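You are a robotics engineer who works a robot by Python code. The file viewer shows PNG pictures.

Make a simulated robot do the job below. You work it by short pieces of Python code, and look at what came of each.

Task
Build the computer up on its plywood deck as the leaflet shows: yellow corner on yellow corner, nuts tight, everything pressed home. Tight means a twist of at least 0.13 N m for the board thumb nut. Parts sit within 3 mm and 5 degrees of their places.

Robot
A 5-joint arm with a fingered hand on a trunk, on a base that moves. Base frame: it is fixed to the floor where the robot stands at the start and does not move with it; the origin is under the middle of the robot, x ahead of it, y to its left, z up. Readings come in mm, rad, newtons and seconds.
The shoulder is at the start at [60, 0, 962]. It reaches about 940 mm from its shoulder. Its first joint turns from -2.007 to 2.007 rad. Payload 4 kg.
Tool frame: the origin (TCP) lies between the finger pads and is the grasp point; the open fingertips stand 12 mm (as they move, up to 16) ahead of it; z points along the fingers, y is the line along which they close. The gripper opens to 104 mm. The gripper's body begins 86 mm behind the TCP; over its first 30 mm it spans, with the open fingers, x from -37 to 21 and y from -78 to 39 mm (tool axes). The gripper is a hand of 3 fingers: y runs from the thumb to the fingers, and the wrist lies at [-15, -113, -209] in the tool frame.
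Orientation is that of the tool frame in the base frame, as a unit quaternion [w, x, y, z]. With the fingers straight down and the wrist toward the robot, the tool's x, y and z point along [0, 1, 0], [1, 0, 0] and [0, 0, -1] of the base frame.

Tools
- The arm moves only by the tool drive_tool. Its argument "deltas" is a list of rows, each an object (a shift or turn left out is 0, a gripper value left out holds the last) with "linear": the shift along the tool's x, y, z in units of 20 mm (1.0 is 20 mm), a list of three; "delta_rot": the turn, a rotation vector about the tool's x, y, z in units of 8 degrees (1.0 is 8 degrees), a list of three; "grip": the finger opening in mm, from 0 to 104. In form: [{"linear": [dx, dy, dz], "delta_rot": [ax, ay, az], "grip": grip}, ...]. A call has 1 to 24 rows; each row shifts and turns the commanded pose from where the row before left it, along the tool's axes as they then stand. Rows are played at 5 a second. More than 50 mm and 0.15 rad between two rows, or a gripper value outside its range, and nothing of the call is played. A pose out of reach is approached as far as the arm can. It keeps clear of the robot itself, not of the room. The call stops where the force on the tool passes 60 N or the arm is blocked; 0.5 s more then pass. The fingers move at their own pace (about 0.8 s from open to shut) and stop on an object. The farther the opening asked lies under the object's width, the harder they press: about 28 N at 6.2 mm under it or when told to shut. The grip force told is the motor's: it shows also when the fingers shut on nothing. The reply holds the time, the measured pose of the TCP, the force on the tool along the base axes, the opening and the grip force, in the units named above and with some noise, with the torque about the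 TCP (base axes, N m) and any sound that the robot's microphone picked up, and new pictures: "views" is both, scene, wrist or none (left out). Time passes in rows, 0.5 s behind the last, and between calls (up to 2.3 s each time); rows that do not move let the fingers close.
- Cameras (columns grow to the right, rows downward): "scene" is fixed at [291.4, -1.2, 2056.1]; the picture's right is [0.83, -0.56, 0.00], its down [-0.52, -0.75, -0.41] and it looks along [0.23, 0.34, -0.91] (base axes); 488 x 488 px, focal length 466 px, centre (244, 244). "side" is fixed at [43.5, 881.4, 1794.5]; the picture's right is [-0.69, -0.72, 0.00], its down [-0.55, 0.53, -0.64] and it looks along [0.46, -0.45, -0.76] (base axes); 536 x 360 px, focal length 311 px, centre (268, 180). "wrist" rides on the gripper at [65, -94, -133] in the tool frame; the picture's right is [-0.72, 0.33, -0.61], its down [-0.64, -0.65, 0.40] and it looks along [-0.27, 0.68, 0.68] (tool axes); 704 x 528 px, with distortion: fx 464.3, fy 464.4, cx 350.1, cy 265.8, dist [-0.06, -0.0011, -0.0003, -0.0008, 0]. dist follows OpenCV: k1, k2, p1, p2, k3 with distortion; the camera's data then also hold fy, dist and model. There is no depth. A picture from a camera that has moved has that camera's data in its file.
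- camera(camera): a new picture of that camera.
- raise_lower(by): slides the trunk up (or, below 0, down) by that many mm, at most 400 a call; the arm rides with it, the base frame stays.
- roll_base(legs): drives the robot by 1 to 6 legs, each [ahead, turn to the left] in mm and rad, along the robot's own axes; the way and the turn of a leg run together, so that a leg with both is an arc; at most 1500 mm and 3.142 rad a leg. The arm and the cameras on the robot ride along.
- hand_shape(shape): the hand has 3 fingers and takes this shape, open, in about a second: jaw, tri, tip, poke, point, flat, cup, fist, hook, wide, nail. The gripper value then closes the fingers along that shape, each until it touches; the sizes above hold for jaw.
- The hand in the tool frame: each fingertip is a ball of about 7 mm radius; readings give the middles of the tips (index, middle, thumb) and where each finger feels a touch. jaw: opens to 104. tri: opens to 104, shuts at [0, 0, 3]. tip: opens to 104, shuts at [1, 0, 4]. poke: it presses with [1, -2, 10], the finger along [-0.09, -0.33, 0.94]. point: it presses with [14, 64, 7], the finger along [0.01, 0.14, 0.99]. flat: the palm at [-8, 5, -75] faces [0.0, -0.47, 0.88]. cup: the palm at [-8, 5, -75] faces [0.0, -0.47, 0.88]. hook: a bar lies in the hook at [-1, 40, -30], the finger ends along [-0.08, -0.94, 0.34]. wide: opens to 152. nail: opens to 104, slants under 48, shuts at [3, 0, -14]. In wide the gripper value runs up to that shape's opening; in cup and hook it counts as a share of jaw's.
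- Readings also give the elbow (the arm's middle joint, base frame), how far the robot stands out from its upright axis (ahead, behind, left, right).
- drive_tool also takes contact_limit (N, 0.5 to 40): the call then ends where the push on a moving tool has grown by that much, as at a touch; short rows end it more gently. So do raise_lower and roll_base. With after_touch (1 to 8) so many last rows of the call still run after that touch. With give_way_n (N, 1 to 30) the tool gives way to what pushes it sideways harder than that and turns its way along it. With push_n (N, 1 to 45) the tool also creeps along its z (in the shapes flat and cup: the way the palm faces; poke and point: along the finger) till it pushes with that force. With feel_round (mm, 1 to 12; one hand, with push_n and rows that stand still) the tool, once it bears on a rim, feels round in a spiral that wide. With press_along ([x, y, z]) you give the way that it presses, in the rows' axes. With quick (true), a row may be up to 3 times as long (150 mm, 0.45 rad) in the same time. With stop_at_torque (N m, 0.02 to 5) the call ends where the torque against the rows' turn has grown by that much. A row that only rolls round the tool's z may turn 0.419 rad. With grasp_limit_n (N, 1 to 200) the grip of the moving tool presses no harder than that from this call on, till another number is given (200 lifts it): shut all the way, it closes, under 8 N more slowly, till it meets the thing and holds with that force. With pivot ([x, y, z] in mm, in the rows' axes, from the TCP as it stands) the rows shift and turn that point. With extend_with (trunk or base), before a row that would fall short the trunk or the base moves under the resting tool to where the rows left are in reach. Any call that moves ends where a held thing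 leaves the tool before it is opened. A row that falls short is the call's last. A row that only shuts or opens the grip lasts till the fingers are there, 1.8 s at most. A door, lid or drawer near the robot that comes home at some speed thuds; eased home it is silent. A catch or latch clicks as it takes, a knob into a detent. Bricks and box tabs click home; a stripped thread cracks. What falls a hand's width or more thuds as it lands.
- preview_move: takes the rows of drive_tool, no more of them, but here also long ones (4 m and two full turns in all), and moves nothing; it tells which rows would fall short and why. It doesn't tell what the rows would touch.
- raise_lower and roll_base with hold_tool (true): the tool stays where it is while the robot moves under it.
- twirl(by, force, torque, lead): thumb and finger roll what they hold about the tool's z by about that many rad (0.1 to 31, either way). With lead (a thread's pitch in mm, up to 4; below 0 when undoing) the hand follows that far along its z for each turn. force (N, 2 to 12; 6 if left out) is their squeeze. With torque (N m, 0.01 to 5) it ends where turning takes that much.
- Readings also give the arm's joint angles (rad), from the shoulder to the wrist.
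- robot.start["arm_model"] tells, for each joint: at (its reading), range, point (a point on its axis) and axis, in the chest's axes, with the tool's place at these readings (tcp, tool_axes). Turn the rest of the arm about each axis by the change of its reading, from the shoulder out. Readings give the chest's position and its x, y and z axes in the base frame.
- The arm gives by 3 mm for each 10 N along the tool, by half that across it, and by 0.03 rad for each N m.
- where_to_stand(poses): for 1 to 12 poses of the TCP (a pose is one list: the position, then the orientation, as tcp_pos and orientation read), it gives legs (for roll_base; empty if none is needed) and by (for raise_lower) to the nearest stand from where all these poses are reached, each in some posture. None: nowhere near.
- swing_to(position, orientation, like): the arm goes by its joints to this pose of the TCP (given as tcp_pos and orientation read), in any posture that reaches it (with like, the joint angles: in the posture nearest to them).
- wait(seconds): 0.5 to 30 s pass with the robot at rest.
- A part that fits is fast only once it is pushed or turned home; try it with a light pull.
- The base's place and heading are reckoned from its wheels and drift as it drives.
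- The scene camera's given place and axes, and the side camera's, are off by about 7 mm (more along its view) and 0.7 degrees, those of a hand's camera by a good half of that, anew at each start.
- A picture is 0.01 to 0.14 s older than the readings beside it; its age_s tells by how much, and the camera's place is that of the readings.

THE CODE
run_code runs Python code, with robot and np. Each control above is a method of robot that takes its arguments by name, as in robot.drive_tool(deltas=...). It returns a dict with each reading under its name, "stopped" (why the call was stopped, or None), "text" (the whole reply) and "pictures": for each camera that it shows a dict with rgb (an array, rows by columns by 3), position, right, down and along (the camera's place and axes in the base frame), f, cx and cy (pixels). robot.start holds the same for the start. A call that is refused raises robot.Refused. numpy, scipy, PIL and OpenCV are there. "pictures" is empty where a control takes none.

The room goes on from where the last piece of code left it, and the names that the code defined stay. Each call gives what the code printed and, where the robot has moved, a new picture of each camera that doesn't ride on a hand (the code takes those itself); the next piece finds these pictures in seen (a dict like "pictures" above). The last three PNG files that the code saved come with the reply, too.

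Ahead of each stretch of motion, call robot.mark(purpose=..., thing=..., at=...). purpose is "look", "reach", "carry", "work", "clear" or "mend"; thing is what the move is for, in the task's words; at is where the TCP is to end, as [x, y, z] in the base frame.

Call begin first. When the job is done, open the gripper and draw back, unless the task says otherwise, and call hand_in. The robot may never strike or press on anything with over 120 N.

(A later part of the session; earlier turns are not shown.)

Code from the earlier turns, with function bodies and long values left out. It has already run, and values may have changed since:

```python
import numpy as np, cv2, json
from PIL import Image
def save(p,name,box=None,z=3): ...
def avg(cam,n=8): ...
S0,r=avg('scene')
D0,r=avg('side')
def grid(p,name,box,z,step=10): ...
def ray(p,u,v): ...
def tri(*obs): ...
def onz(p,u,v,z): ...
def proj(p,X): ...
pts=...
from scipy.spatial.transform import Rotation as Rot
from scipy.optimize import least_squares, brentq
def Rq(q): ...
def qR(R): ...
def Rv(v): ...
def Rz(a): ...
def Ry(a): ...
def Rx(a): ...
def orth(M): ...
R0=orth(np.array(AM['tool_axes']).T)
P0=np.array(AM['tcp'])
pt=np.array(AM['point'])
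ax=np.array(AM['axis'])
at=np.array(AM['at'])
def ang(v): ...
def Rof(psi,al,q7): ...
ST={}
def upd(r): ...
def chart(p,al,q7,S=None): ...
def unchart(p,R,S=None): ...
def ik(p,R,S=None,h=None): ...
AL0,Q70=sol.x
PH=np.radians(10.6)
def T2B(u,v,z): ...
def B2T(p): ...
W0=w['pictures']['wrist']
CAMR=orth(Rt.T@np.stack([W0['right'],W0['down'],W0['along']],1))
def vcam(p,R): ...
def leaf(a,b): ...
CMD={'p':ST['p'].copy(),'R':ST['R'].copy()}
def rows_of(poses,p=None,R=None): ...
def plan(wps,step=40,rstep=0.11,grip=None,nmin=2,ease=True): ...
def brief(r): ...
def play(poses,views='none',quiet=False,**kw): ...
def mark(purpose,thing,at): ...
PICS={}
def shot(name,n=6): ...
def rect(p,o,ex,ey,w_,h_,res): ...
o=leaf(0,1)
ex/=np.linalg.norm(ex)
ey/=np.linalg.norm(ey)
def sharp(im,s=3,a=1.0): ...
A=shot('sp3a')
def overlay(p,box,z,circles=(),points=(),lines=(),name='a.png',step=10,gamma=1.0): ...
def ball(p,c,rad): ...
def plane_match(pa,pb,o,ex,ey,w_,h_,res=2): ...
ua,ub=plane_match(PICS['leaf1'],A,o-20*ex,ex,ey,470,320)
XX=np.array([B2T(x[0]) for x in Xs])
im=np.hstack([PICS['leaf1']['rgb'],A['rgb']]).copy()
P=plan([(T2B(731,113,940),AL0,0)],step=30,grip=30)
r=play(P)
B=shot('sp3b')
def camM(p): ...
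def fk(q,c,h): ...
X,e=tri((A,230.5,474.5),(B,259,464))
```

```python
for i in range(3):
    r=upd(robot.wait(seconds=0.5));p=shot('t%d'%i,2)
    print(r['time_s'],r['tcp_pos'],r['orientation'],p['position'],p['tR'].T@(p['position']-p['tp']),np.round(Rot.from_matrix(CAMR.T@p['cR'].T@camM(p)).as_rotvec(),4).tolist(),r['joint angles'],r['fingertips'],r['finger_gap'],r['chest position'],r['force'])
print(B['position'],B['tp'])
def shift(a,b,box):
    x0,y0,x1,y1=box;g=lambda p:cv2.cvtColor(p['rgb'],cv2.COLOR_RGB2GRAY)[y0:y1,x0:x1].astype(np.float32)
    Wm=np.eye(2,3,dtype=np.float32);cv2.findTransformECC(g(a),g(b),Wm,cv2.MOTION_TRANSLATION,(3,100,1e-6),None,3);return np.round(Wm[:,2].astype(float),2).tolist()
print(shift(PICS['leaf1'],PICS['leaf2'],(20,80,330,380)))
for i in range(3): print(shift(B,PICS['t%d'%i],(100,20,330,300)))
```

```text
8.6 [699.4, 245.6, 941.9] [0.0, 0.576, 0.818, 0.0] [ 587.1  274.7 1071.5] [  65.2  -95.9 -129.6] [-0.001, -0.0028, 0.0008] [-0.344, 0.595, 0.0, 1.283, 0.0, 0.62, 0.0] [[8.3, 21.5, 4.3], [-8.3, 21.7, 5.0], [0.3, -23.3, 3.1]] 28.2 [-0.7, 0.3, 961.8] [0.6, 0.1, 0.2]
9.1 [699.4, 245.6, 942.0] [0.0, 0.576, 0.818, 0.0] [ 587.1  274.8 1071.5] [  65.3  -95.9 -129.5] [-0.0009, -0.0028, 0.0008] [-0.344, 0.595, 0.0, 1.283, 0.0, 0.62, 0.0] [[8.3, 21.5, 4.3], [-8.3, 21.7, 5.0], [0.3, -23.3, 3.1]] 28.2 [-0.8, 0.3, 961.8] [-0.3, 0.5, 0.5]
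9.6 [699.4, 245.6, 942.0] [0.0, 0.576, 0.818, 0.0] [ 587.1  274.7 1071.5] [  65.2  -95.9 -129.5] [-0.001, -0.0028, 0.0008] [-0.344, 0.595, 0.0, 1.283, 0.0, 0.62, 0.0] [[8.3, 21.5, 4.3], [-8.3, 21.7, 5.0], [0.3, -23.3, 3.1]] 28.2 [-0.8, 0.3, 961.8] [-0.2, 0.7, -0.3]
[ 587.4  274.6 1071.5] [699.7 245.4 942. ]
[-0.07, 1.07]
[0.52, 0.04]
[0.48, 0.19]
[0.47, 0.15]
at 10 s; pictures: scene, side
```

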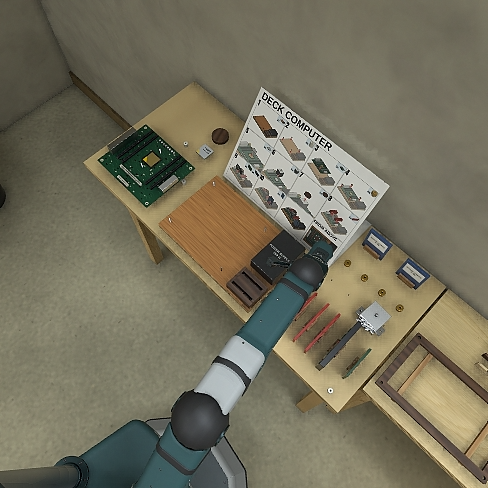

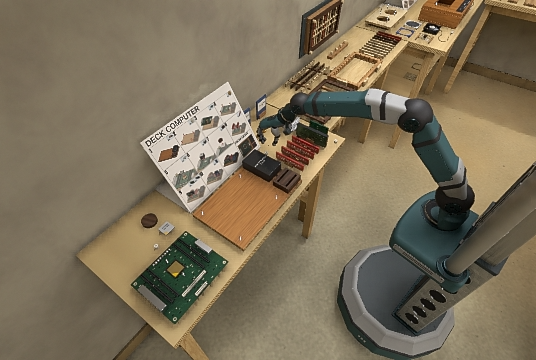

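```python
from scipy.sparse import lil_matrix
CP0=np.array([65,-94,-133.]);CR0=CAMR@Rv([-0.0008,-0.0025,0])
def hand_of(p,src='cam'):
    if src=='cam':
        R=camM(p)@CR0.T;return np.array(p['position'])-R@CP0,R
    if src=='read': return p['tp'],p['tR']
    return p['cp'],p['cR']
def setcam(p,pos,M):
    q=dict(p);q['position']=pos;q['right'],q['down'],q['along']=M.T;return q
VIEWS={'S':S0,'D':D0,'leaf1':PICS['leaf1'],'A':A,'B':B}
OBS={}
for k,(a,b) in pts.items():
    if k in('gpuf','netf','cageFL','ram1f','ram4f','netb','d2L','d2R','psuFL','sock','ram1b','ram4b'): continue
    OBS[k]={'S':a,'D':b}
OBS['sp3'].update(A=(249.1,407.5),B=(274.2,383.3))
OBS['leafBR'].update(A=(300.8,381),B=(331.5,354))
OBS['leafTR'].update(A=(692.5,80.5))
OBS['leafTL'].update(leaf1=(299.5,59))
OBS['pin1']=dict(S=(331,279.5),D=(268,144.5),A=(369,492),B=(412.5,483))
OBS['nut1']=dict(S=(347,262.3),A=(365.5,363.3),B=(404,334.5))
OBS['nut3'].update(A=(462,470.3),B=(511.3,457))
OBS['nut4'].update(A=(505.5,517.3),B=(559.3,510.5))
OBS['knob'].update(leaf1=(58.5,29))
del OBS['sBR'];OBS['sBRtop']=dict(A=(36.3,154),B=(10,61),leaf1=(4.5,285.3))
OBS['psuBL']=dict(leaf1=(63,339.5),A=(143.5,182.5),B=(143.5,97.5),S=(283,229.5),D=(254.5,149))
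AUTO=[]
for a,b in [('leaf1','A'),('leaf1','B'),('A','B')]:
    ua,ub=plane_match(VIEWS[a],VIEWS[b],o-20*ex,ex,ey,470,320);i=np.random.default_rng(0).permutation(len(ua))[:60];print(len(ua))
    AUTO+= [{a:tuple(ua[j]),b:tuple(ub[j])} for j in i]
def BA1(src,sp,sr):
    wv=[k for k in VIEWS if k not in 'SD'];names=list(OBS);
    X0=np.array([tri(*[(VIEWS[v],*uv) for v,uv in OBS[k].items()])[0] for k in names])
    def cams(x):
        C={}
        for i,k in enumerate('SD'): C[k]=setcam(VIEWS[k],VIEWS[k]['position']+x[6*i:6*i+3],camM(VIEWS[k])@Rv(x[6*i+3:6*i+6]/1000))
        for i,k in enumerate(wv):
            p,R=hand_of(VIEWS[k],src);d=x[21+6*i:27+6*i];R=Rv(d[3:]/1000)@R;p=p+d[:3]
            C[k]=setcam(VIEWS[k],p+R@(CP0+x[12:15]),R@CR0@Rv(x[15:18]/1000))
        return C
    n0=21+6*len(wv)
    grp={}
    for a in AUTO: grp.setdefault(tuple(a),[]).append(list(a.values()))
    def f(x,det=False):
        C=cams(x);X=X0+x[n0:].reshape(-1,3);r=[x[0:3]/7,x[3:6]/9,x[6:9]/7,x[9:12]/9,x[12:15]/3,x[15:18]/5]
        d=x[21:n0].reshape(-1,6);r+=[(d[:,:3]/sp).ravel(),(d[:,3:]/sr).ravel()]
        rm=[(proj(C[v],X[j])-uv)/0.6 for j,k in enumerate(names) for v,uv in OBS[k].items()]
        n=Rv([0,x[18]/1000,0])@np.array([-0.864,0,0.504]);n=Rz(PH+x[19]/1000)@n;c=leaf(.5,.5)+n*x[20];ra=[]
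        for (a,b),uv in grp.items():
            uv=np.array(uv);pa=C[a];K=np.array([[pa['f'],0,pa['cx']],[0,pa['fy'],pa['cy']],[0,0,1.]])
            xy=cv2.undistortPoints(uv[:,:1].copy(),K,np.array(pa['dist']))[:,0];dd=np.c_[xy,np.ones(len(xy))]@np.stack([pa['right'],pa['down'],pa['along']])
            Y=pa['position']+dd*(((c-pa['position'])@n)/(dd@n))[:,None];ra.append(((proj(C[b],Y)-uv[:,1])/0.4).ravel())
        if det: return C,X,np.array(rm)*0.6,np.hstack(ra)*0.4
        return np.hstack(r+rm+ra)
    s=least_squares(f,np.zeros(n0+X0.size),loss='soft_l1',x_scale='jac');C,X,rm,ra=f(s.x,True)
    cov=np.linalg.inv(s.jac.T@s.jac)
    print(src,'cost',round(s.cost,1),'rms man',rm.std().round(2),'auto',ra.std().round(2));print(' S',s.x[:6],'D',s.x[6:12],'mount',s.x[12:18],'+-',np.sqrt(np.diag(cov))[12:18],'leaf',s.x[18:21]);print(s.x[21:n0].reshape(-1,6))
    j=names.index('sp3');print(' sp3',B2T(X[j]),np.sqrt(np.diag(cov))[n0+3*j:n0+3*j+3])
    return C,dict(zip(names,X)),s
for src in('cam','read','cmd'): C,X,s_=BA1(src,0.7,1.5)
C,X,s_=BA1('cam',0.3,0.7)
for k in X: print(k,B2T(X[k]))
```

```text
371
188
255
cam cost 177.6 rms man 2.08 auto 0.28
 S [ 4.  -4.5  4.3 -3.8 10.3  0.7] D [-2.5  1.5 -3.9 -1.9  4.1 -1.7] mount [ 3.  -1.5 -1.   1.5 -2.2  0.7] +- [2.9 2.3 2.3 3.5 3.3 3.2] leaf [ -1.4  -7.3 -24.1]
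[[-0.1 -0.1 -0.1 -0.1 -0.1 -0.2]
 [ 0.7  0.8 -0.9 -0.1 -0.4 -0.5]
 [-0.6 -0.4  1.9  0.6  0.4  0.7]]
 sp3 [742.6 110.3 869.4] [3.  3.3 4.4]
read cost 176.6 rms man 2.08 auto 0.28
 S [ 5.2 -6.6  6.  -2.5 10.3 -0.9] D [-2.5  1.  -2.7 -1.1  2.4 -1.9] mount [ 1.3 -0.7  0.   4.  -1.9  0.8] +- [2.4 2.2 2.1 3.8 3.3 3.2] leaf [ -4.2  -9.1 -26.5]
[[ 0.1  0.6 -0.5 -0.  -0.5 -0.1]
 [ 0.7 -0.4  0.5  0.1 -0.2 -0.2]
 [-1.3 -0.1 -0.   0.5  0.6  0.4]]
 sp3 [745.5 109.4 870.1] [3.  2.8 4.1]
cmd cost 178.3 rms man 2.07 auto 0.29
 S [ 6.4 -5.9  4.2 -3.1  9.  -0.7] D [-2.2  1.  -3.6 -2.5  2.4 -2.6] mount [ 1.3 -0.  -0.5  2.4 -9.5  0.3] +- [2.4 2.1 2.1 3.8 4.2 3.2] leaf [  0.7   1.7 -25.1]
[[-0.   0.  -0.1 -0.8 -1.4  0.5]
 [-0.2  0.2 -0.8  0.7  2.  -1.7]
 [ 0.2 -0.2  1.1  0.3 -0.2  0.6]]
 sp3 [744.8 110.4 868.2] [2.8 2.8 4.3]
cam cost 186.5 rms man 2.1 auto 0.28
 S [ 3.5 -4.6  6.4 -3.6 10.1 -0.6] D [-4.   2.5 -2.6 -1.9  3.1 -2.6] mount [ 3.8 -1.1 -1.9  2.  -2.   0.5] +- [3.1 2.2 2.5 3.3 2.8 3. ] leaf [ -2.3  -7.1 -26. ]
[[-0.  -0.1  0.  -0.1 -0.  -0.1]
 [ 0.7  0.9 -1.5 -0.1 -0.1 -0.3]
 [-0.4 -0.3  0.9  0.3  0.1  0.4]]
 sp3 [743.5 111.1 868.6] [2.8 3.4 4.4]
sFL [568.9 498.1 892.3]
sBL [738.5 497.  891.5]
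sFR [569.1 290.6 890.6]
hFL [560.8 797.9 882.5]
hBL [730.8 796.7 883.7]
hBR [729.5 588.5 883.3]
hFR [559.8 589.8 882.1]
sp1 [783.9 672.8 871.5]
sp4 [ 541.8 -123.3  869.1]
sp3 [743.5 111.1 868.6]
tabFL [517.5 845.2 861.7]
tabFR [ 516.5 -169.2  862.3]
tabBL [981.3 843.9 852.8]
cpu [804.2 606.9 874.8]
knob [881.4 618.5 868.9]
nut4 [ 830.4 -116.2  872.9]
nut3 [831.2 -56.9 872. ]
nut2 [831.    3.  872.1]
cool [748.8 -83.2 929.2]
leafTL [ 938.8  510.5 1123.1]
leafTR [ 937.7   91.4 1122.8]
leafBL [787.6 509.9 865.1]
leafBR [787.   92.8 862.4]
pin1 [731.7  44.2 913.6]
nut1 [830.5  64.1 874.6]
sBRtop [738.9 290.  900.9]
psuBL [760.6 243.7 922.6]
at 10 s; pictures: none, as the robot has not moved
```

```python
OBS['pin1']=dict(S=(348,294.5),D=(276,136.7),A=(369,492),B=(412.5,483))
OBS['ramb1']=dict(A=(223.5,468.3),B=(249.5,454.3));OBS['ramb2']=dict(A=(230.5,474.5),B=(259,464))
for src in('cam','read'):
    C,X,s_=BA1(src,0.7,1.5)
    print({k:B2T(X[k]) for k in ['sp3','sp4','leafBR','pin1','ramb1','ramb2','sBRtop','nut1']})
    print([ (k,v,np.round(proj(C[v],X[k])-uv,1).tolist()) for k in OBS for v,uv in OBS[k].items() if np.abs(proj(C[v],X[k])-uv).max()>1])
    p=C['B'];hp,hR=hand_of(B,'read')
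    q=setcam(B,hp+hR@(CP0+s_.x[12:15]),hR@CR0@Rv(s_.x[15:18]/1000))
    t=np.linspace(0,2*np.pi,40);cir=lambda c,r_:proj(p,c+r_*np.c_[np.cos(t),np.sin(t),0*t])
    overlay(B,(230,270,420,470),5,lines=[ball(q,hp+hR@np.array(t_),7) for t_ in B['tips']]+[cir(X['sp3'],7),cir(X['sp3']-[0,0,12],7),cir(X['sp3'],2.5)],name=src+'.png',gamma=0.7)
```

```text
cam cost 122.1 rms man 1.36 auto 0.28
 S [ 3.9 -3.9  3.7 -3.3 10.6  1.6] D [-2.8  1.9 -4.8 -1.8  3.2  0.1] mount [ 2.7 -1.2 -1.5  1.3 -2.8  0.4] +- [2.8 2.3 2.3 3.4 3.4 3.1] leaf [ -1.5  -6.  -24.7]
[[-0.1 -0.2 -0.1 -0.1  0.  -0.3]
 [ 0.7  0.8 -0.9 -0.1 -0.3 -0.3]
 [-0.5 -0.4  1.7  0.4  0.3  0.6]]
 sp3 [742.9 110.  869.5] [3.  3.2 4.5]
{'sp3': array([742.9, 110. , 869.5]), 'sp4': array([ 541.7, -122.5,  867.9]), 'leafBR': array([786.3,  91.8, 863.2]), 'pin1': array([765.8,   3.3, 861. ]), 'ramb1': array([697.4, 107.2, 896.7]), 'ramb2': array([697.2, 102.1, 897.2]), 'sBRtop': array([738.2, 288.2, 902. ]), 'nut1': array([829.1,  63.4, 875.9])}
[('leafBR', 'S', [-0.1, 1.0]), ('psuBL', 'D', [-12.3, 11.1])]
read cost 121.2 rms man 1.37 auto 0.28
 S [ 5.  -5.8  5.1 -2.  10.8  0. ] D [-2.6  1.3 -3.8 -1.   1.6  0. ] mount [ 1.1 -0.4 -0.3  3.8 -2.4  0.4] +- [2.3 2.1 2.1 3.8 3.4 3.2] leaf [ -4.4  -7.7 -27. ]
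[[ 0.1  0.6 -0.4  0.  -0.4 -0.2]
 [ 0.7 -0.4  0.5  0.1 -0.2  0. ]
 [-1.3 -0.1 -0.1  0.4  0.5  0.3]]
 sp3 [745.7 109.2 870.3] [3.1 2.7 4.2]
{'sp3': array([745.7, 109.2, 870.3]), 'sp4': array([ 544.5, -123.8,  868.4]), 'leafBR': array([789.2,  91.1, 864.1]), 'pin1': array([768.8,   2.5, 861.7]), 'ramb1': array([700.3, 106.3, 897.3]), 'ramb2': array([700.1, 101.2, 897.8]), 'sBRtop': array([741.1, 287.7, 902.3]), 'nut1': array([832.1,  62.7, 876.8])}
[('leafBR', 'S', [-0.1, 1.0]), ('sBRtop', 'leaf1', [0.5, -1.1]), ('psuBL', 'D', [-12.4, 11.0])]
at 10 s; pictures: cam.png, read.png
```

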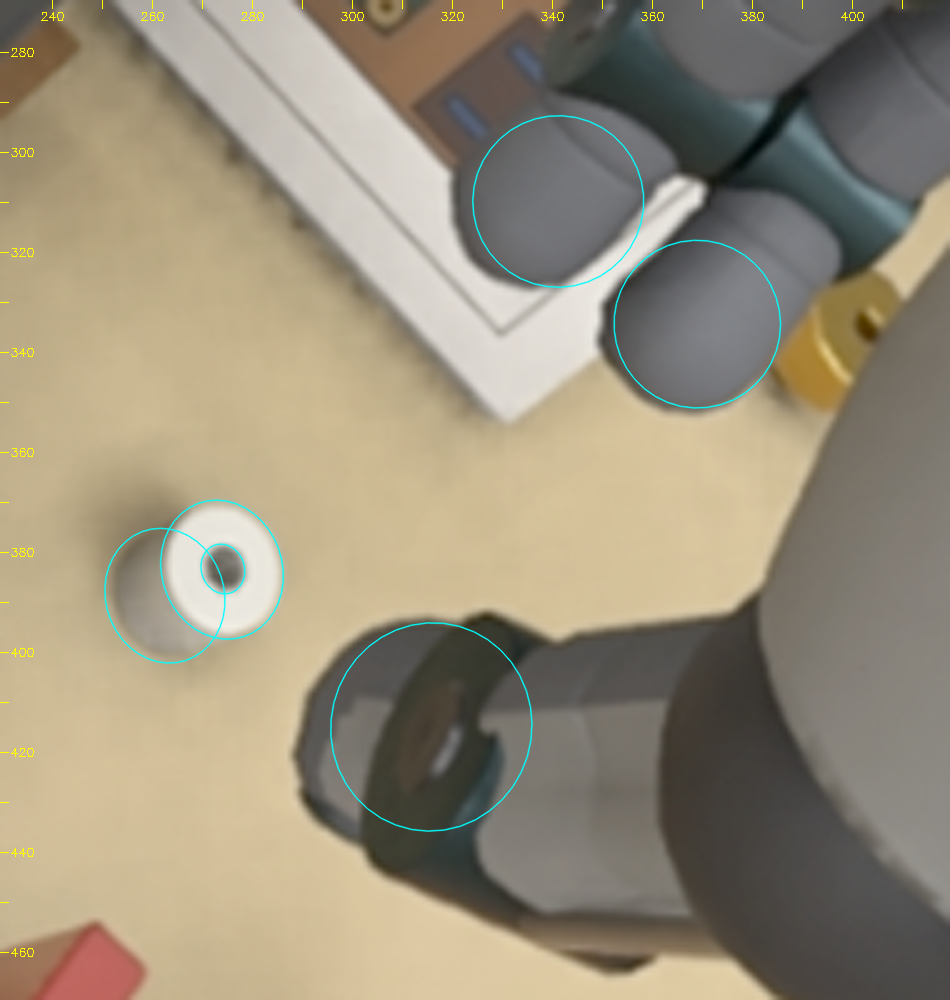

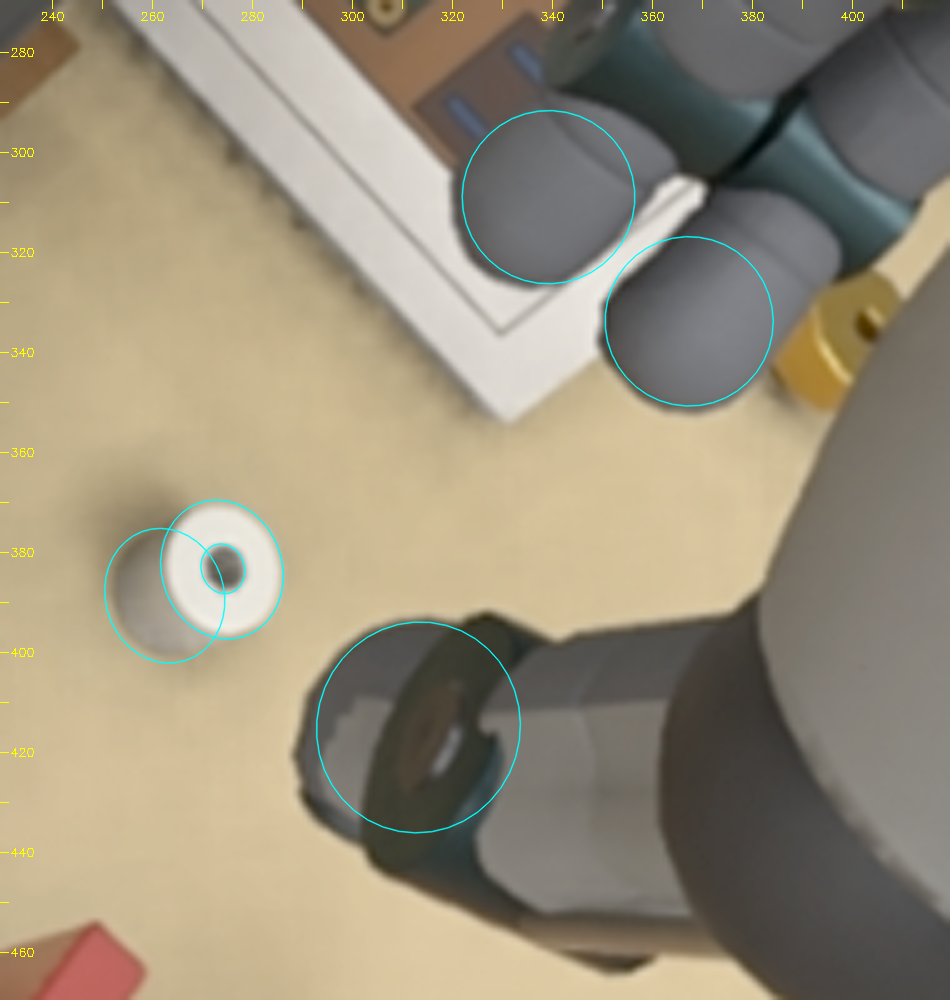

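```python
MP=CP0+s_.x[12:15];MR=CR0@Rv(s_.x[15:18]/1000)
TC=setcam(W0,MP,MR)
def onx(u,v,x):
    o_,d=ray(TC,u,v);return o_+d*(x-o_[0])/d[0]
print('thumb joint',onx(314,420,8),'disc ends',onx(327,392,8),onx(304,441,8))
for uv in [(330,455),(352,464),(378,461),(410,475),(440,460),(500,425)]: print(uv,onx(*uv,0),onx(*uv,-5))
print('index joints',onx(349,276,16),onx(392,231,16))
print([B2T(X[k]) for k in ('ramb1','ramb2','sp3')],B2T(ST['S']))
```

```text
thumb joint [  8.  -33.8 -14.8] disc ends [  8.  -23.9 -15.3] [  8.  -40.8 -14.3]
(330, 455) [  0.  -41.  -17.3] [ -5.  -37.   -8.5]
(352, 464) [  0.  -45.3 -30. ] [ -5.  -41.6 -22.1]
(378, 461) [  0.  -45.8 -40.7] [ -5.  -42.1 -33.7]
(410, 475) [  0.  -50.8 -53.8] [ -5.  -47.5 -47.8]
(440, 460) [  0.  -48.3 -62. ] [ -5.  -44.8 -56.6]
(500, 425) [  0.  -42.7 -76.7] [ -5.  -38.8 -72.4]
index joints [16.  26.7 -8.5] [ 16.   41.4 -27.6]
[array([700.3, 106.3, 897.3]), array([700.1, 101.2, 897.8]), array([745.7, 109.2, 870.3])] [ 58.2 -10.6 961.8]
at 10 s; pictures: none, as the robot has not moved
```

```python
def wcam(p,src='read'):
    hp,hR=hand_of(p,src);return setcam(p,hp+hR@MP,hR@MR)
def hcir(p,c,r_):
    t=np.linspace(0,2*np.pi,40);return proj(p,np.array(c)+r_*np.c_[np.cos(t),np.sin(t),0*t])
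tgt=X['sp3']*[1,1,0]+[0,0,890]
r=play(plan([(tgt,AL0,0)],step=25,grip=22));print(r['fingertips'])
Cc=shot('sp3c');q=wcam(Cc)
print(Cc['cR'].T@(Cc['position']-Cc['cp']),Cc['tR'].T@(Cc['position']-Cc['tp']))
overlay(Cc,(230,260,430,470),5,lines=[ball(q,Cc['tp']+Cc['tR']@np.array(t_),7) for t_ in Cc['tips']]+[hcir(q,X['sp3'],6.5),hcir(q,X['sp3']-[0,0,11],6.5)],gamma=0.8)
overlay(Cc,(0,0,704,528),2,step=20,name='b.png')
```

```text
time_s=10.8 | stopped=None | force=[-0.7, -0.1, -0.2] | moment=[0.02, -0.01, -0.02] | finger_gap=18.9 | grip_force=0.0 | tcpT [746.2 108.6 891.9]
   off cmd [ 0.6 -0.5  1.9] [-0.0, 0.003, -0.001]
[[8.9, 18.0, 4.6], [-8.7, 17.4, 3.3], [0.1, -19.3, 2.9]]
[  65.6  -95.1 -132.2] [  66.3  -95.9 -130. ]
at 11 s; pictures: scene, side, a.png, b.png
```

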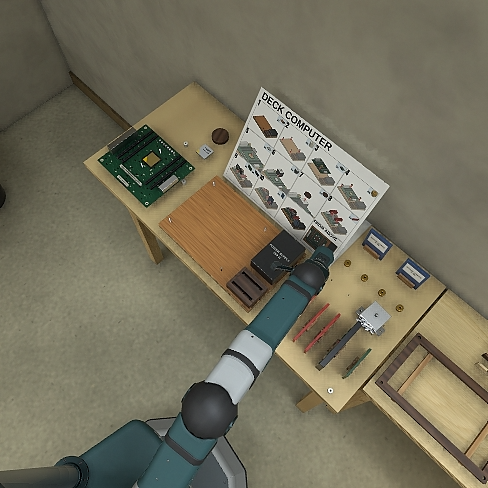

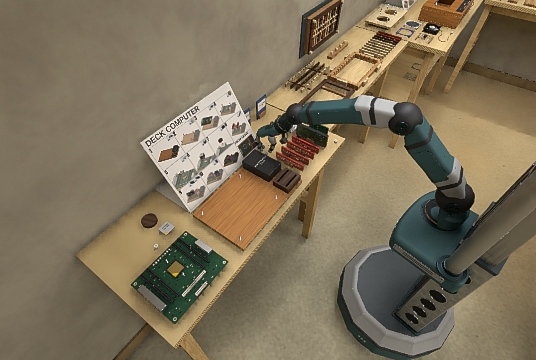

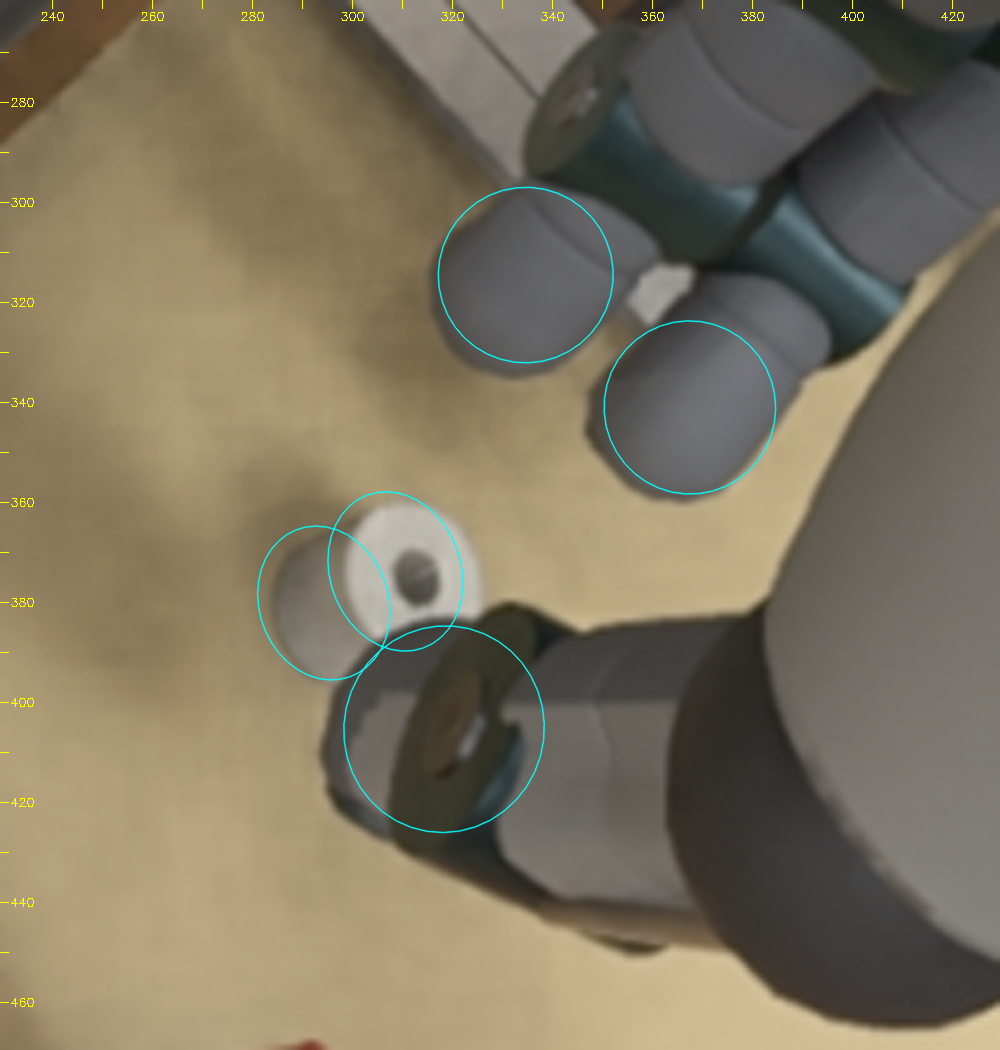

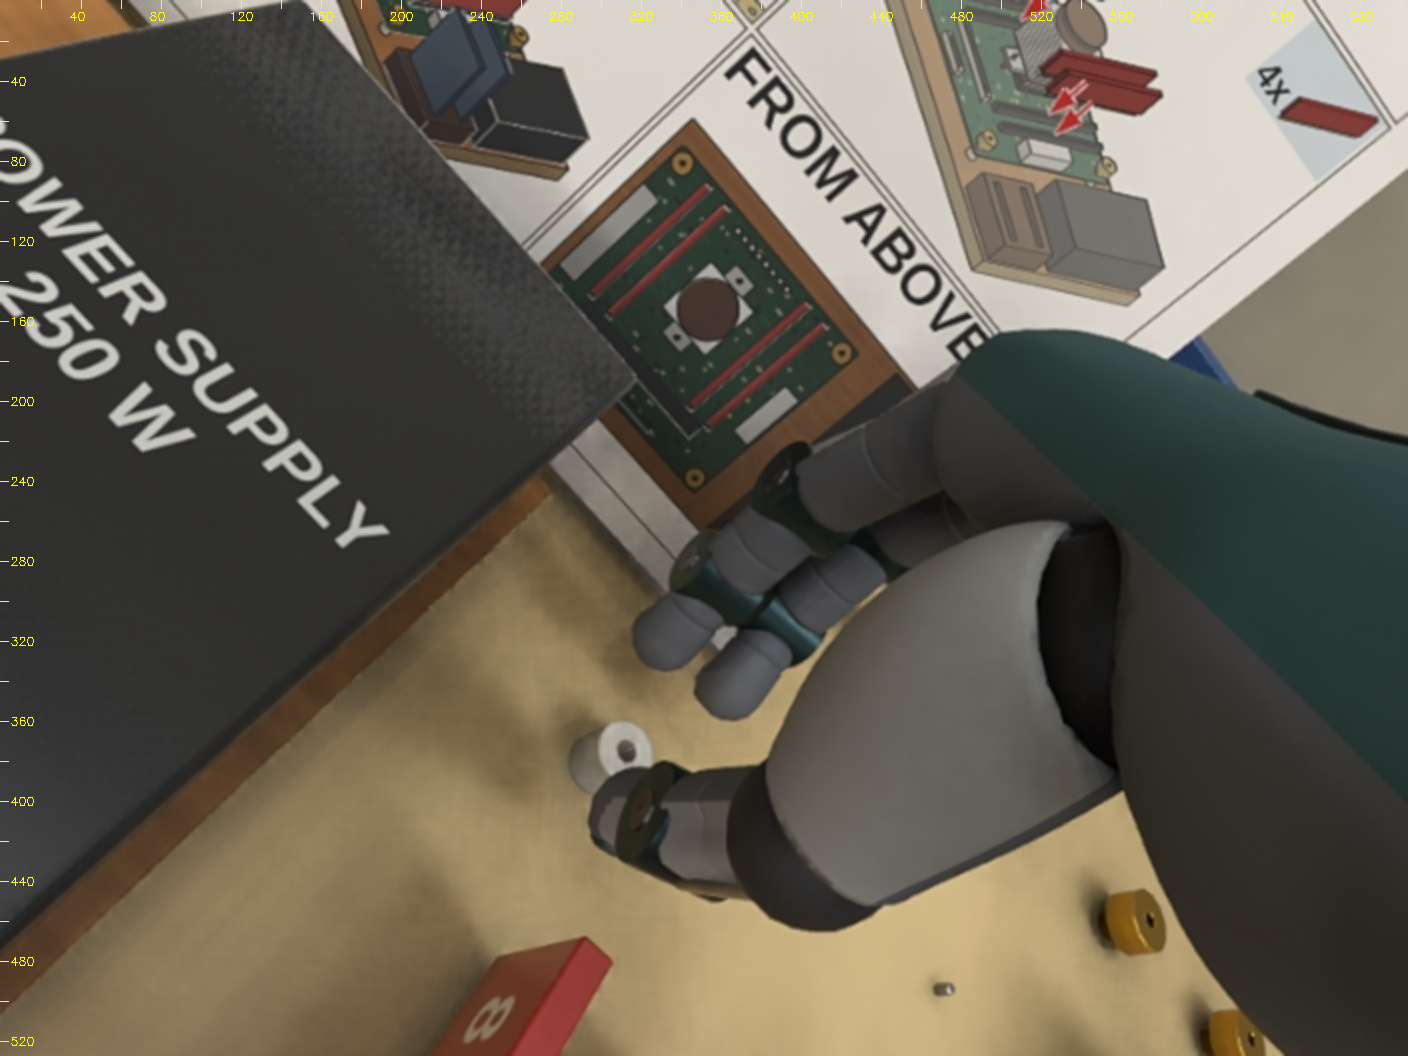

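```python
del OBS['psuBL']['D']
VIEWS['C']=Cc
OBS['sp3']['C']=(312.3,375.2);OBS['pin1']['C']=(471.7,494.3);OBS['nut3']['C']=(575,459.7);OBS['ramb1']['C']=(292.3,468);OBS['ramb2']['C']=(306,480.5)
for a,b in [('leaf1','C'),('A','C'),('B','C')]:
    ua,ub=plane_match(VIEWS[a],VIEWS[b],o-20*ex,ex,ey,470,320);i=np.random.default_rng(0).permutation(len(ua))[:40];print(len(ua))
    AUTO+= [{a:tuple(ua[j]),b:tuple(ub[j])} for j in i]
for src in('cam','read','cmd'):
    C,X,s_=BA1(src,0.7,1.5)
    hp,hR=hand_of(Cc,src);d=s_.x[21+18:27+18];hR=Rv(d[3:]/1000)@hR;hp=hp+d[:3]
    print('   spacer in tool',hR.T@(X['sp3']-hp))
    tc=setcam(W0,CP0+s_.x[12:15],CR0@Rv(s_.x[15:18]/1000))
    print('   tips',proj(tc,[[8.6,17.6,4],[-8.6,17.6,4]]).ravel(),'seen 333 317 364.5 342.3')
```

```text
113
115
161
cam cost 142.5 rms man 0.23 auto 0.3
 S [ 4.6 -3.   3.  -3.6 11.   0.6] D [-1.5 -0.5 -5.  -1.9  2.7 -0.8] mount [ 2.7 -0.6 -1.8  0.9 -1.9  0.2] +- [2.7 2.1 2.3 3.2 3.  2.9] leaf [ -2.9  -8.4 -25.4]
[[-0.1 -0.2 -0.  -0.2 -0.4 -0.1]
 [ 0.6  1.1 -0.5  0.1 -0.6 -0.6]
 [-0.6 -0.2  2.   0.7 -0.4  0.2]
 [ 0.1 -0.3 -0.2 -0.4  2.7  0.3]]
 sp3 [743.4 110.3 870.5] [2.4 3.  3.2]
   spacer in tool [ 0.9 -1.4 18.7]
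   tips [336.5 317.2 366.8 342.6] seen 333 317 364.5 342.3
read cost 141.3 rms man 0.23 auto 0.3
 S [ 5.5 -4.2  4.  -3.3 11.6 -1.2] D [-1.2 -1.1 -4.7 -0.7  1.9 -1.8] mount [ 1.2 -0.3 -0.4  3.1 -2.  -0.9] +- [2.3 2.1 2.  3.5 3.1 3.1] leaf [ -2.6  -8.3 -27.1]
[[ 0.1  0.6 -0.4 -0.4 -0.9  0.1]
 [ 0.8 -0.7  0.9 -0.2 -0.2 -0.3]
 [-1.1 -0.5  0.3  0.4  0.5  0. ]
 [-0.1  0.7 -0.7  0.5  0.3  0.3]]
 sp3 [745.6 108.7 871.2] [2.6 2.7 3.1]
   spacer in tool [-0.5 -0.7 20.1]
   tips [335.4 315.2 366.  341. ] seen 333 317 364.5 342.3
cmd cost 143.0 rms man 0.22 auto 0.3
 S [ 6.5 -3.8  3.1 -3.4 10.1 -0.8] D [-1.2 -0.8 -4.9 -2.1  1.6 -2. ] mount [ 1.7  0.3 -1.5  1.7 -8.1 -0.6] +- [2.5 2.  2.1 3.4 3.8 3.1] leaf [  0.5  -1.7 -26.4]
[[-0.1 -0.1  0.  -1.4 -2.5  0.9]
 [-0.1  0.1 -0.6  0.5  1.9 -2.4]
 [ 0.4 -0.4  1.1  0.2 -0.8 -0.2]
 [-0.2  0.5 -0.2  0.3  0.9  0.5]]
 sp3 [745.  110.2 869.9] [2.4 2.8 3.2]
   spacer in tool [ 0.6 -0.6 20. ]
   tips [337.  317.3 367.5 343. ] seen 333 317 364.5 342.3
at 11 s; pictures: none, as the robot has not moved
```

```python
def line(ds,grip=None,d=(0,0,-1)):
    p=CMD['p'].copy();out=[]
    for s in ds:
        p=p+s*np.array(d,float);out.append((p.copy(),CMD['R'].copy(),grip))
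    return out
r=play(line([5,5,4,2]+[1]*9),contact_limit=2.5)
print(r['fingertips'])
Dd=shot('sp3d');print(Dd['position'],Dd['tR'].T@(Dd['position']-Dd['tp']));overlay(Dd,(230,260,430,470),4,gamma=0.8)
```

```text
time_s=13.1 | stopped=stopped in row 9: the force on the tool changed by as much as was asked; the commanded pose now lies on the row's line, as far along as the tool got | force=[0.6, 0.5, 0.7] | moment=[0.04, -0.04, 0.0] | finger_gap=23.8 | grip_force=0.0 | tcpT [745.8 109.8 872. ]
   > touch: [[10.2, 19.2, 12.3], -, -]
   > stopped in row 9: the force on the tool changed by as much as was asked; the commanded pose now lies on the row's line, as far along as the tool got
   off cmd [-0.   0.6  7. ] [-0.0, 0.003, -0.001]
[[9.7, 17.6, 3.8], [-8.7, 17.4, 3.3], [-0.3, -18.7, 1.8]]
[ 602.7  275.2 1003.8] [  64.8  -94.5 -131.5]
at 13 s; pictures: scene, side, a.png
```

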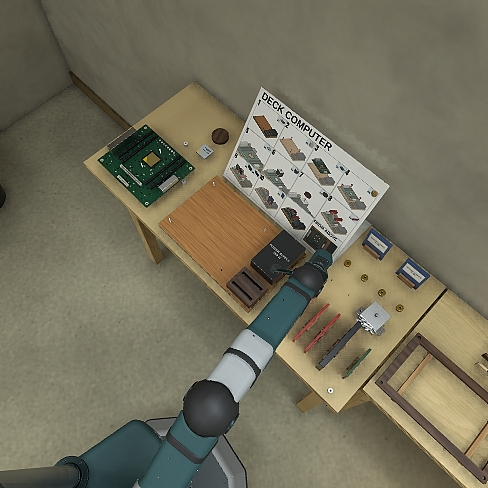

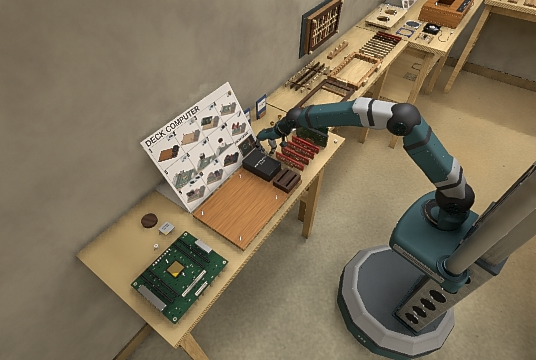

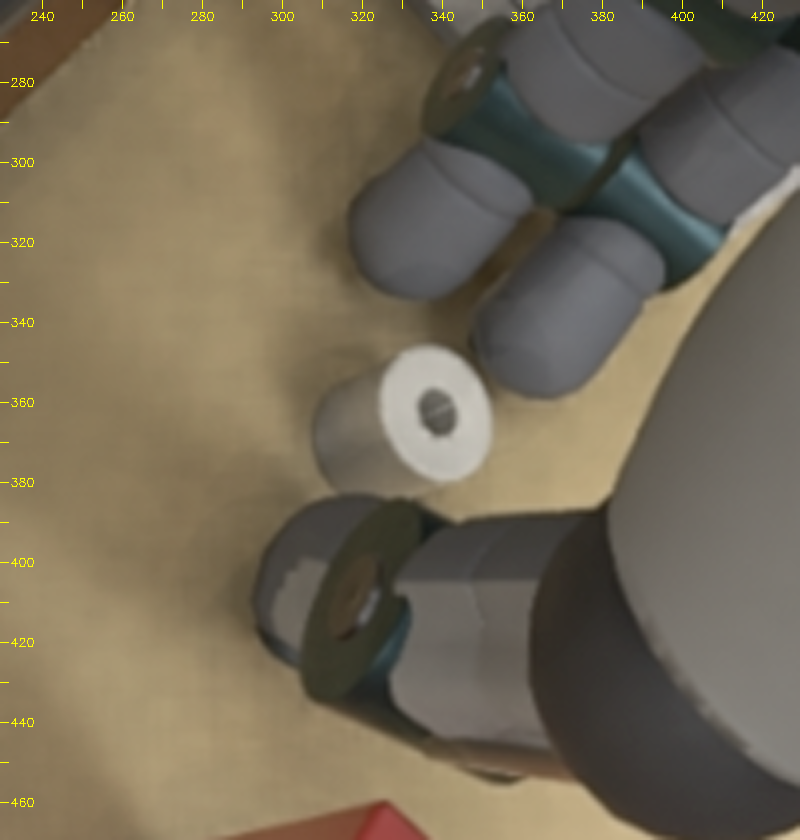

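```python
import re
def play(poses,views='none',quiet=False,**kw):
    r=None
    for i in range(0,len(poses),24):
        part=poses[i:i+24];p0,R0_=CMD['p'].copy(),CMD['R'].copy()
        r=upd(robot.drive_tool(deltas=rows_of(part),views=views if i+24>=len(poses) else 'none',**kw))
        CMD['p'],CMD['R']=part[-1][0].copy(),part[-1][1].copy()
        if r['stopped']:
            m=re.search(r'row (\d+)',r['stopped'])
            if m and "row's line" in r['stopped']:
                k=int(m.group(1))-1;a,Ra=(p0,R0_) if k==0 else part[k-1][:2];b,Rb=part[k][:2]
                d=b-a;t=((ST['p']-a)@d)/(d@d) if d@d>1e-6 else 0
                CMD['p']=a+t*d;CMD['R']=Ra@Rv(np.clip(t,0,1)*Rot.from_matrix(Ra.T@Rb).as_rotvec())
            else: CMD['p'],CMD['R']=ST['p'].copy(),ST['R'].copy()
        if not quiet or r['stopped']:
            brief(r);print('   off cmd',ST['p']-CMD['p'],np.round(Rot.from_matrix(ST['R']@CMD['R'].T).as_rotvec(),3).tolist())
        if r['stopped']: break
    return r
CMD['p']=tgt*[1,1,0]+[0,0,871.7];CMD['R']=chart(tgt,AL0,0)[0]
r=play(line([0.5])+[(CMD['p']+[0,0,0],CMD['R'],0)][:0])if False else None
P=line([0.4],d=(0,0,1));P+=[(P[0][0],P[0][1],0)]*2
r=play(P,grasp_limit_n=10);print(r['fingertips'])
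E=shot('sp3e');overlay(E,(270,280,410,440),6,gamma=0.8)
print(E['position'],E['cR'].T@(E['position']-E['cp']))
```

```text
time_s=14.6 | stopped=None | force=[-1.6, 0.2, 1.3] | moment=[-0.03, -0.02, 0.01] | finger_gap=3.6 | grip_force=9.9 | tcpT [744.8 107.9 873. ]
   > mean force: [-0.28, 0.13, 1.24]
   > touch: [[4.6, 5.0, 5.6], [-5.0, 6.0, 4.0], [0.6, -4.7, 2.0]]
   off cmd [-0.7 -1.4  0.9] [-0.0, 0.003, -0.001]
[[9.5, 8.0, 4.5], [-8.0, 10.2, 4.2], [0.5, -8.8, 2.5]]
[ 601.8  274.3 1003.8] [  64.8  -95.1 -131.7]
at 15 s; pictures: scene, side, a.png
```

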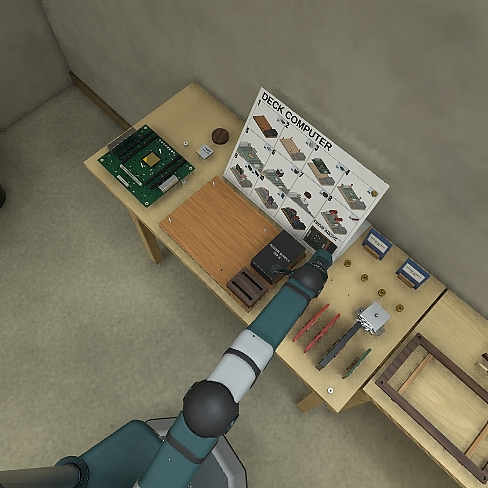

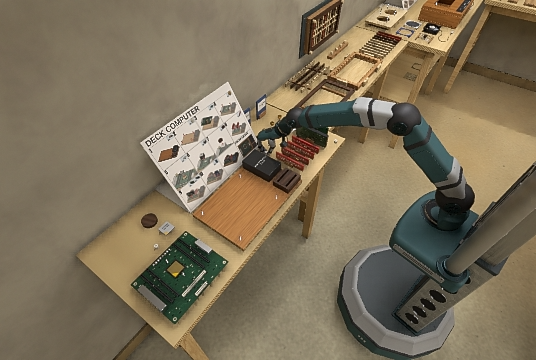

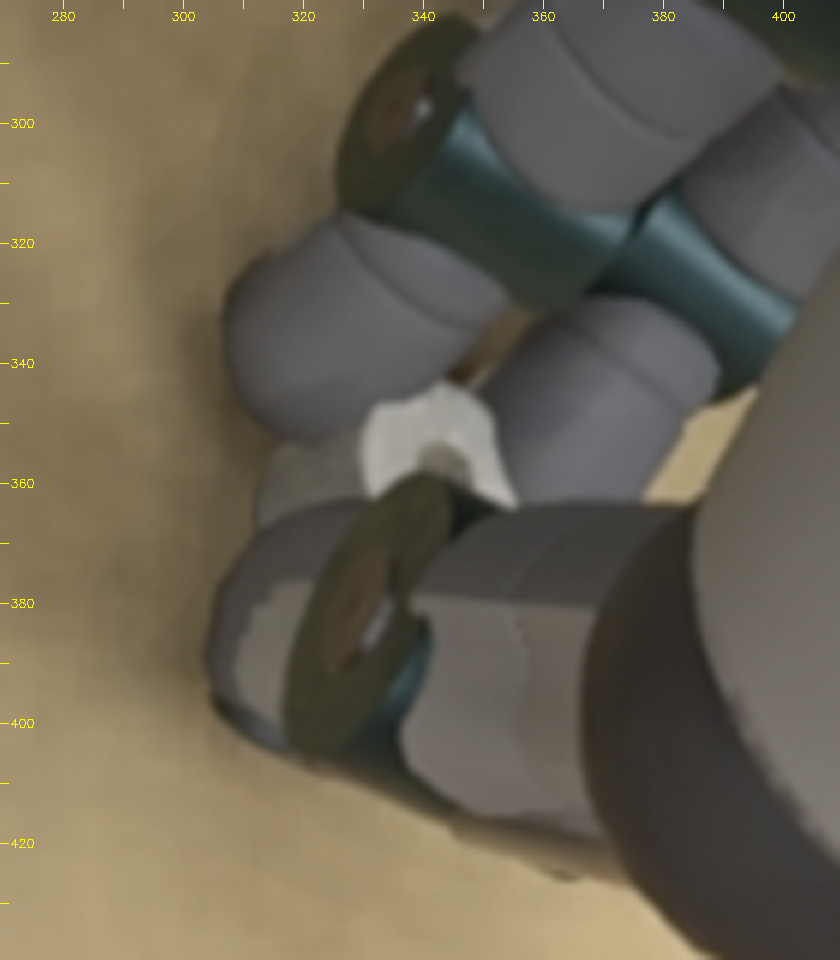

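```python
mark('carry','spacer',T2B(741,288,893))
p0=B2T(CMD['p'])
r=play(plan([(T2B(p0[0],p0[1],915),AL0,0),(T2B(738,150,960),AL0,0),(T2B(738,245,962),AL0,0),(T2B(741,288,945),AL0,0)],step=35))
F=shot('sBRa');overlay(F,(0,0,704,528),2,step=20,name='a.png');overlay(F,(250,280,410,440),6,name='b.png',gamma=0.8)
print(F['cR'].T@(F['position']-F['cp']),F['tR'].T@(F['position']-F['tp']))
```

```text
time_s=16.9 | stopped=None | force=[1.0, 0.6, 0.9] | moment=[-0.01, 0.0, 0.02] | finger_gap=4.1 | grip_force=10.1 | tcpT [740.1 286.5 946.7]
   > touch: [[4.8, 6.3, 4.1], [-5.8, 5.5, 3.1], [-1.2, -3.2, 3.4]]
   off cmd [-0.6 -1.6  1.7] [-0.001, 0.003, -0.001]
[  65.2  -96.5 -133.2] [  66.3  -95.6 -131.2]
at 17 s; pictures: scene, side, a.png, b.png
```

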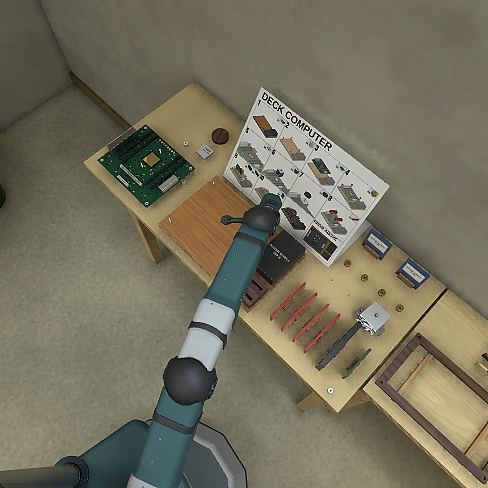

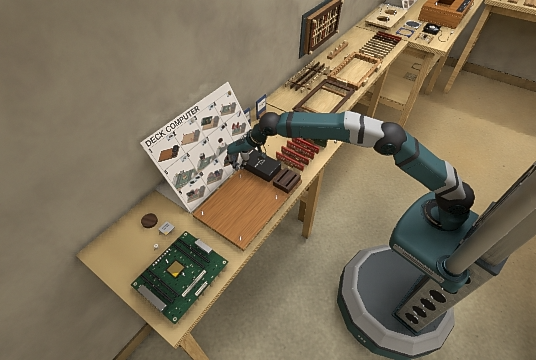

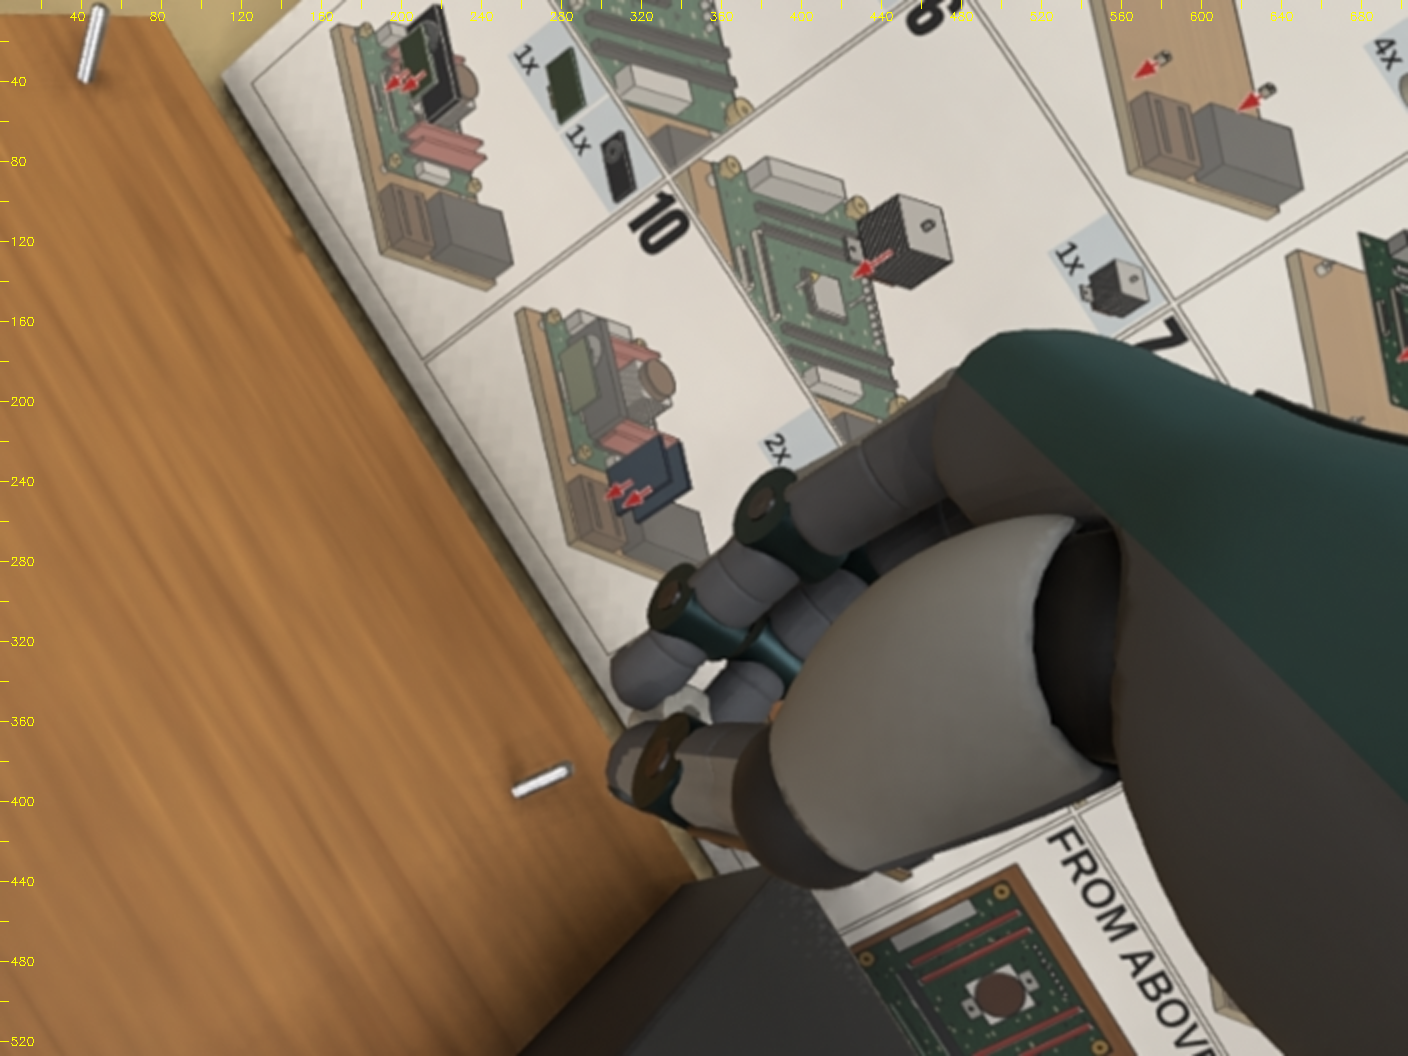

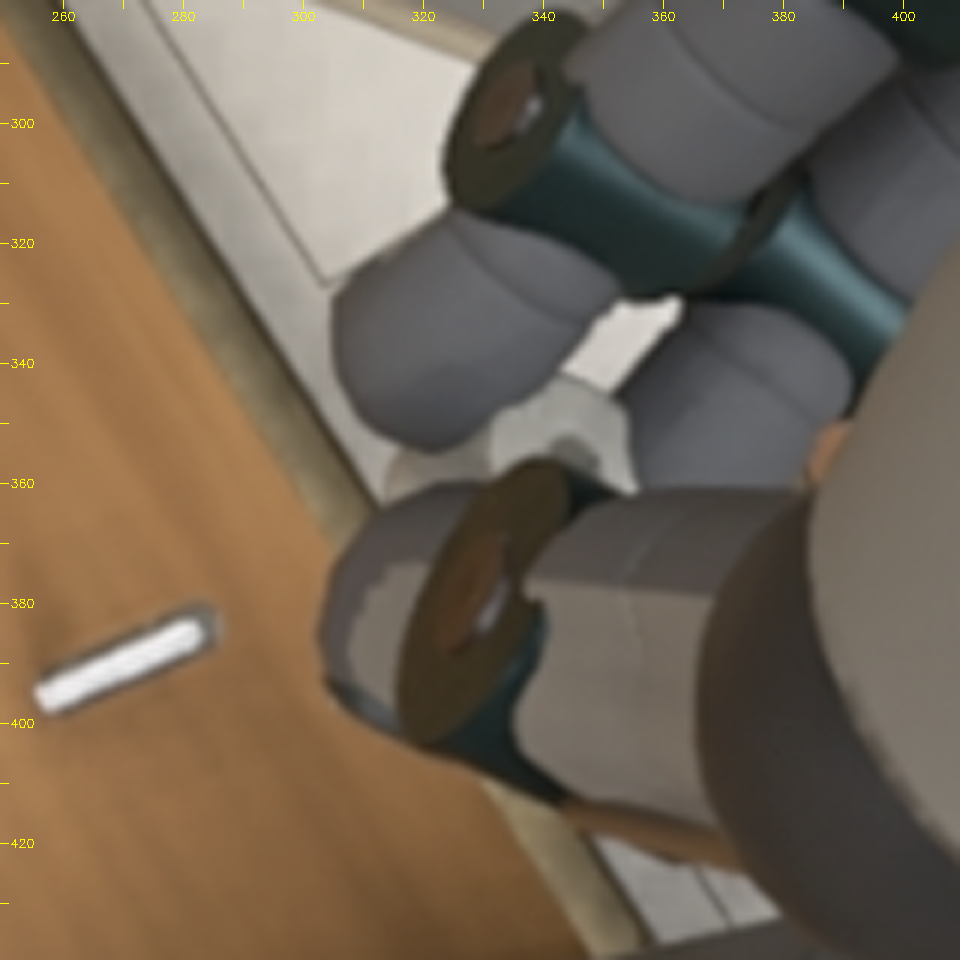

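```python
def tiles(items,name='a.png',half=20,z=10,cols=3,gamma=1.0):
    "items: (pic,(u,v),[lines],[points])"
    out=[]
    for it in items:
        p,(u,v)=it[:2];x0=int(np.clip(round(u)-half,0,p['rgb'].shape[1]-2*half));y0=int(np.clip(round(v)-half,0,p['rgb'].shape[0]-2*half))
        out.append(overlay(p,(x0,y0,x0+2*half,y0+2*half),z,lines=it[2] if len(it)>2 else (),points=it[3] if len(it)>3 else [(u,v)],name=None,step=5,gamma=gamma))
    while len(out)%cols: out.append(out[0]*0)
    Image.fromarray(np.vstack([np.hstack(out[i:i+cols]) for i in range(0,len(out),cols)])).save(name)
tiles([(F,(270,390),(),[(283.3,383.5),(257.8,395.8)]),(F,(46,22),(),[(50,4.5),(41.5,39.5)]),(A,(34,166),(),[(36.3,154),(31.5,177.5)]),(B,(7,79),(),[(10,61),(3.5,97)]),(F,(111,37)),(F,(83,7.5))],half=24,z=9)
```

```text
at 17 s; pictures: a.png
```

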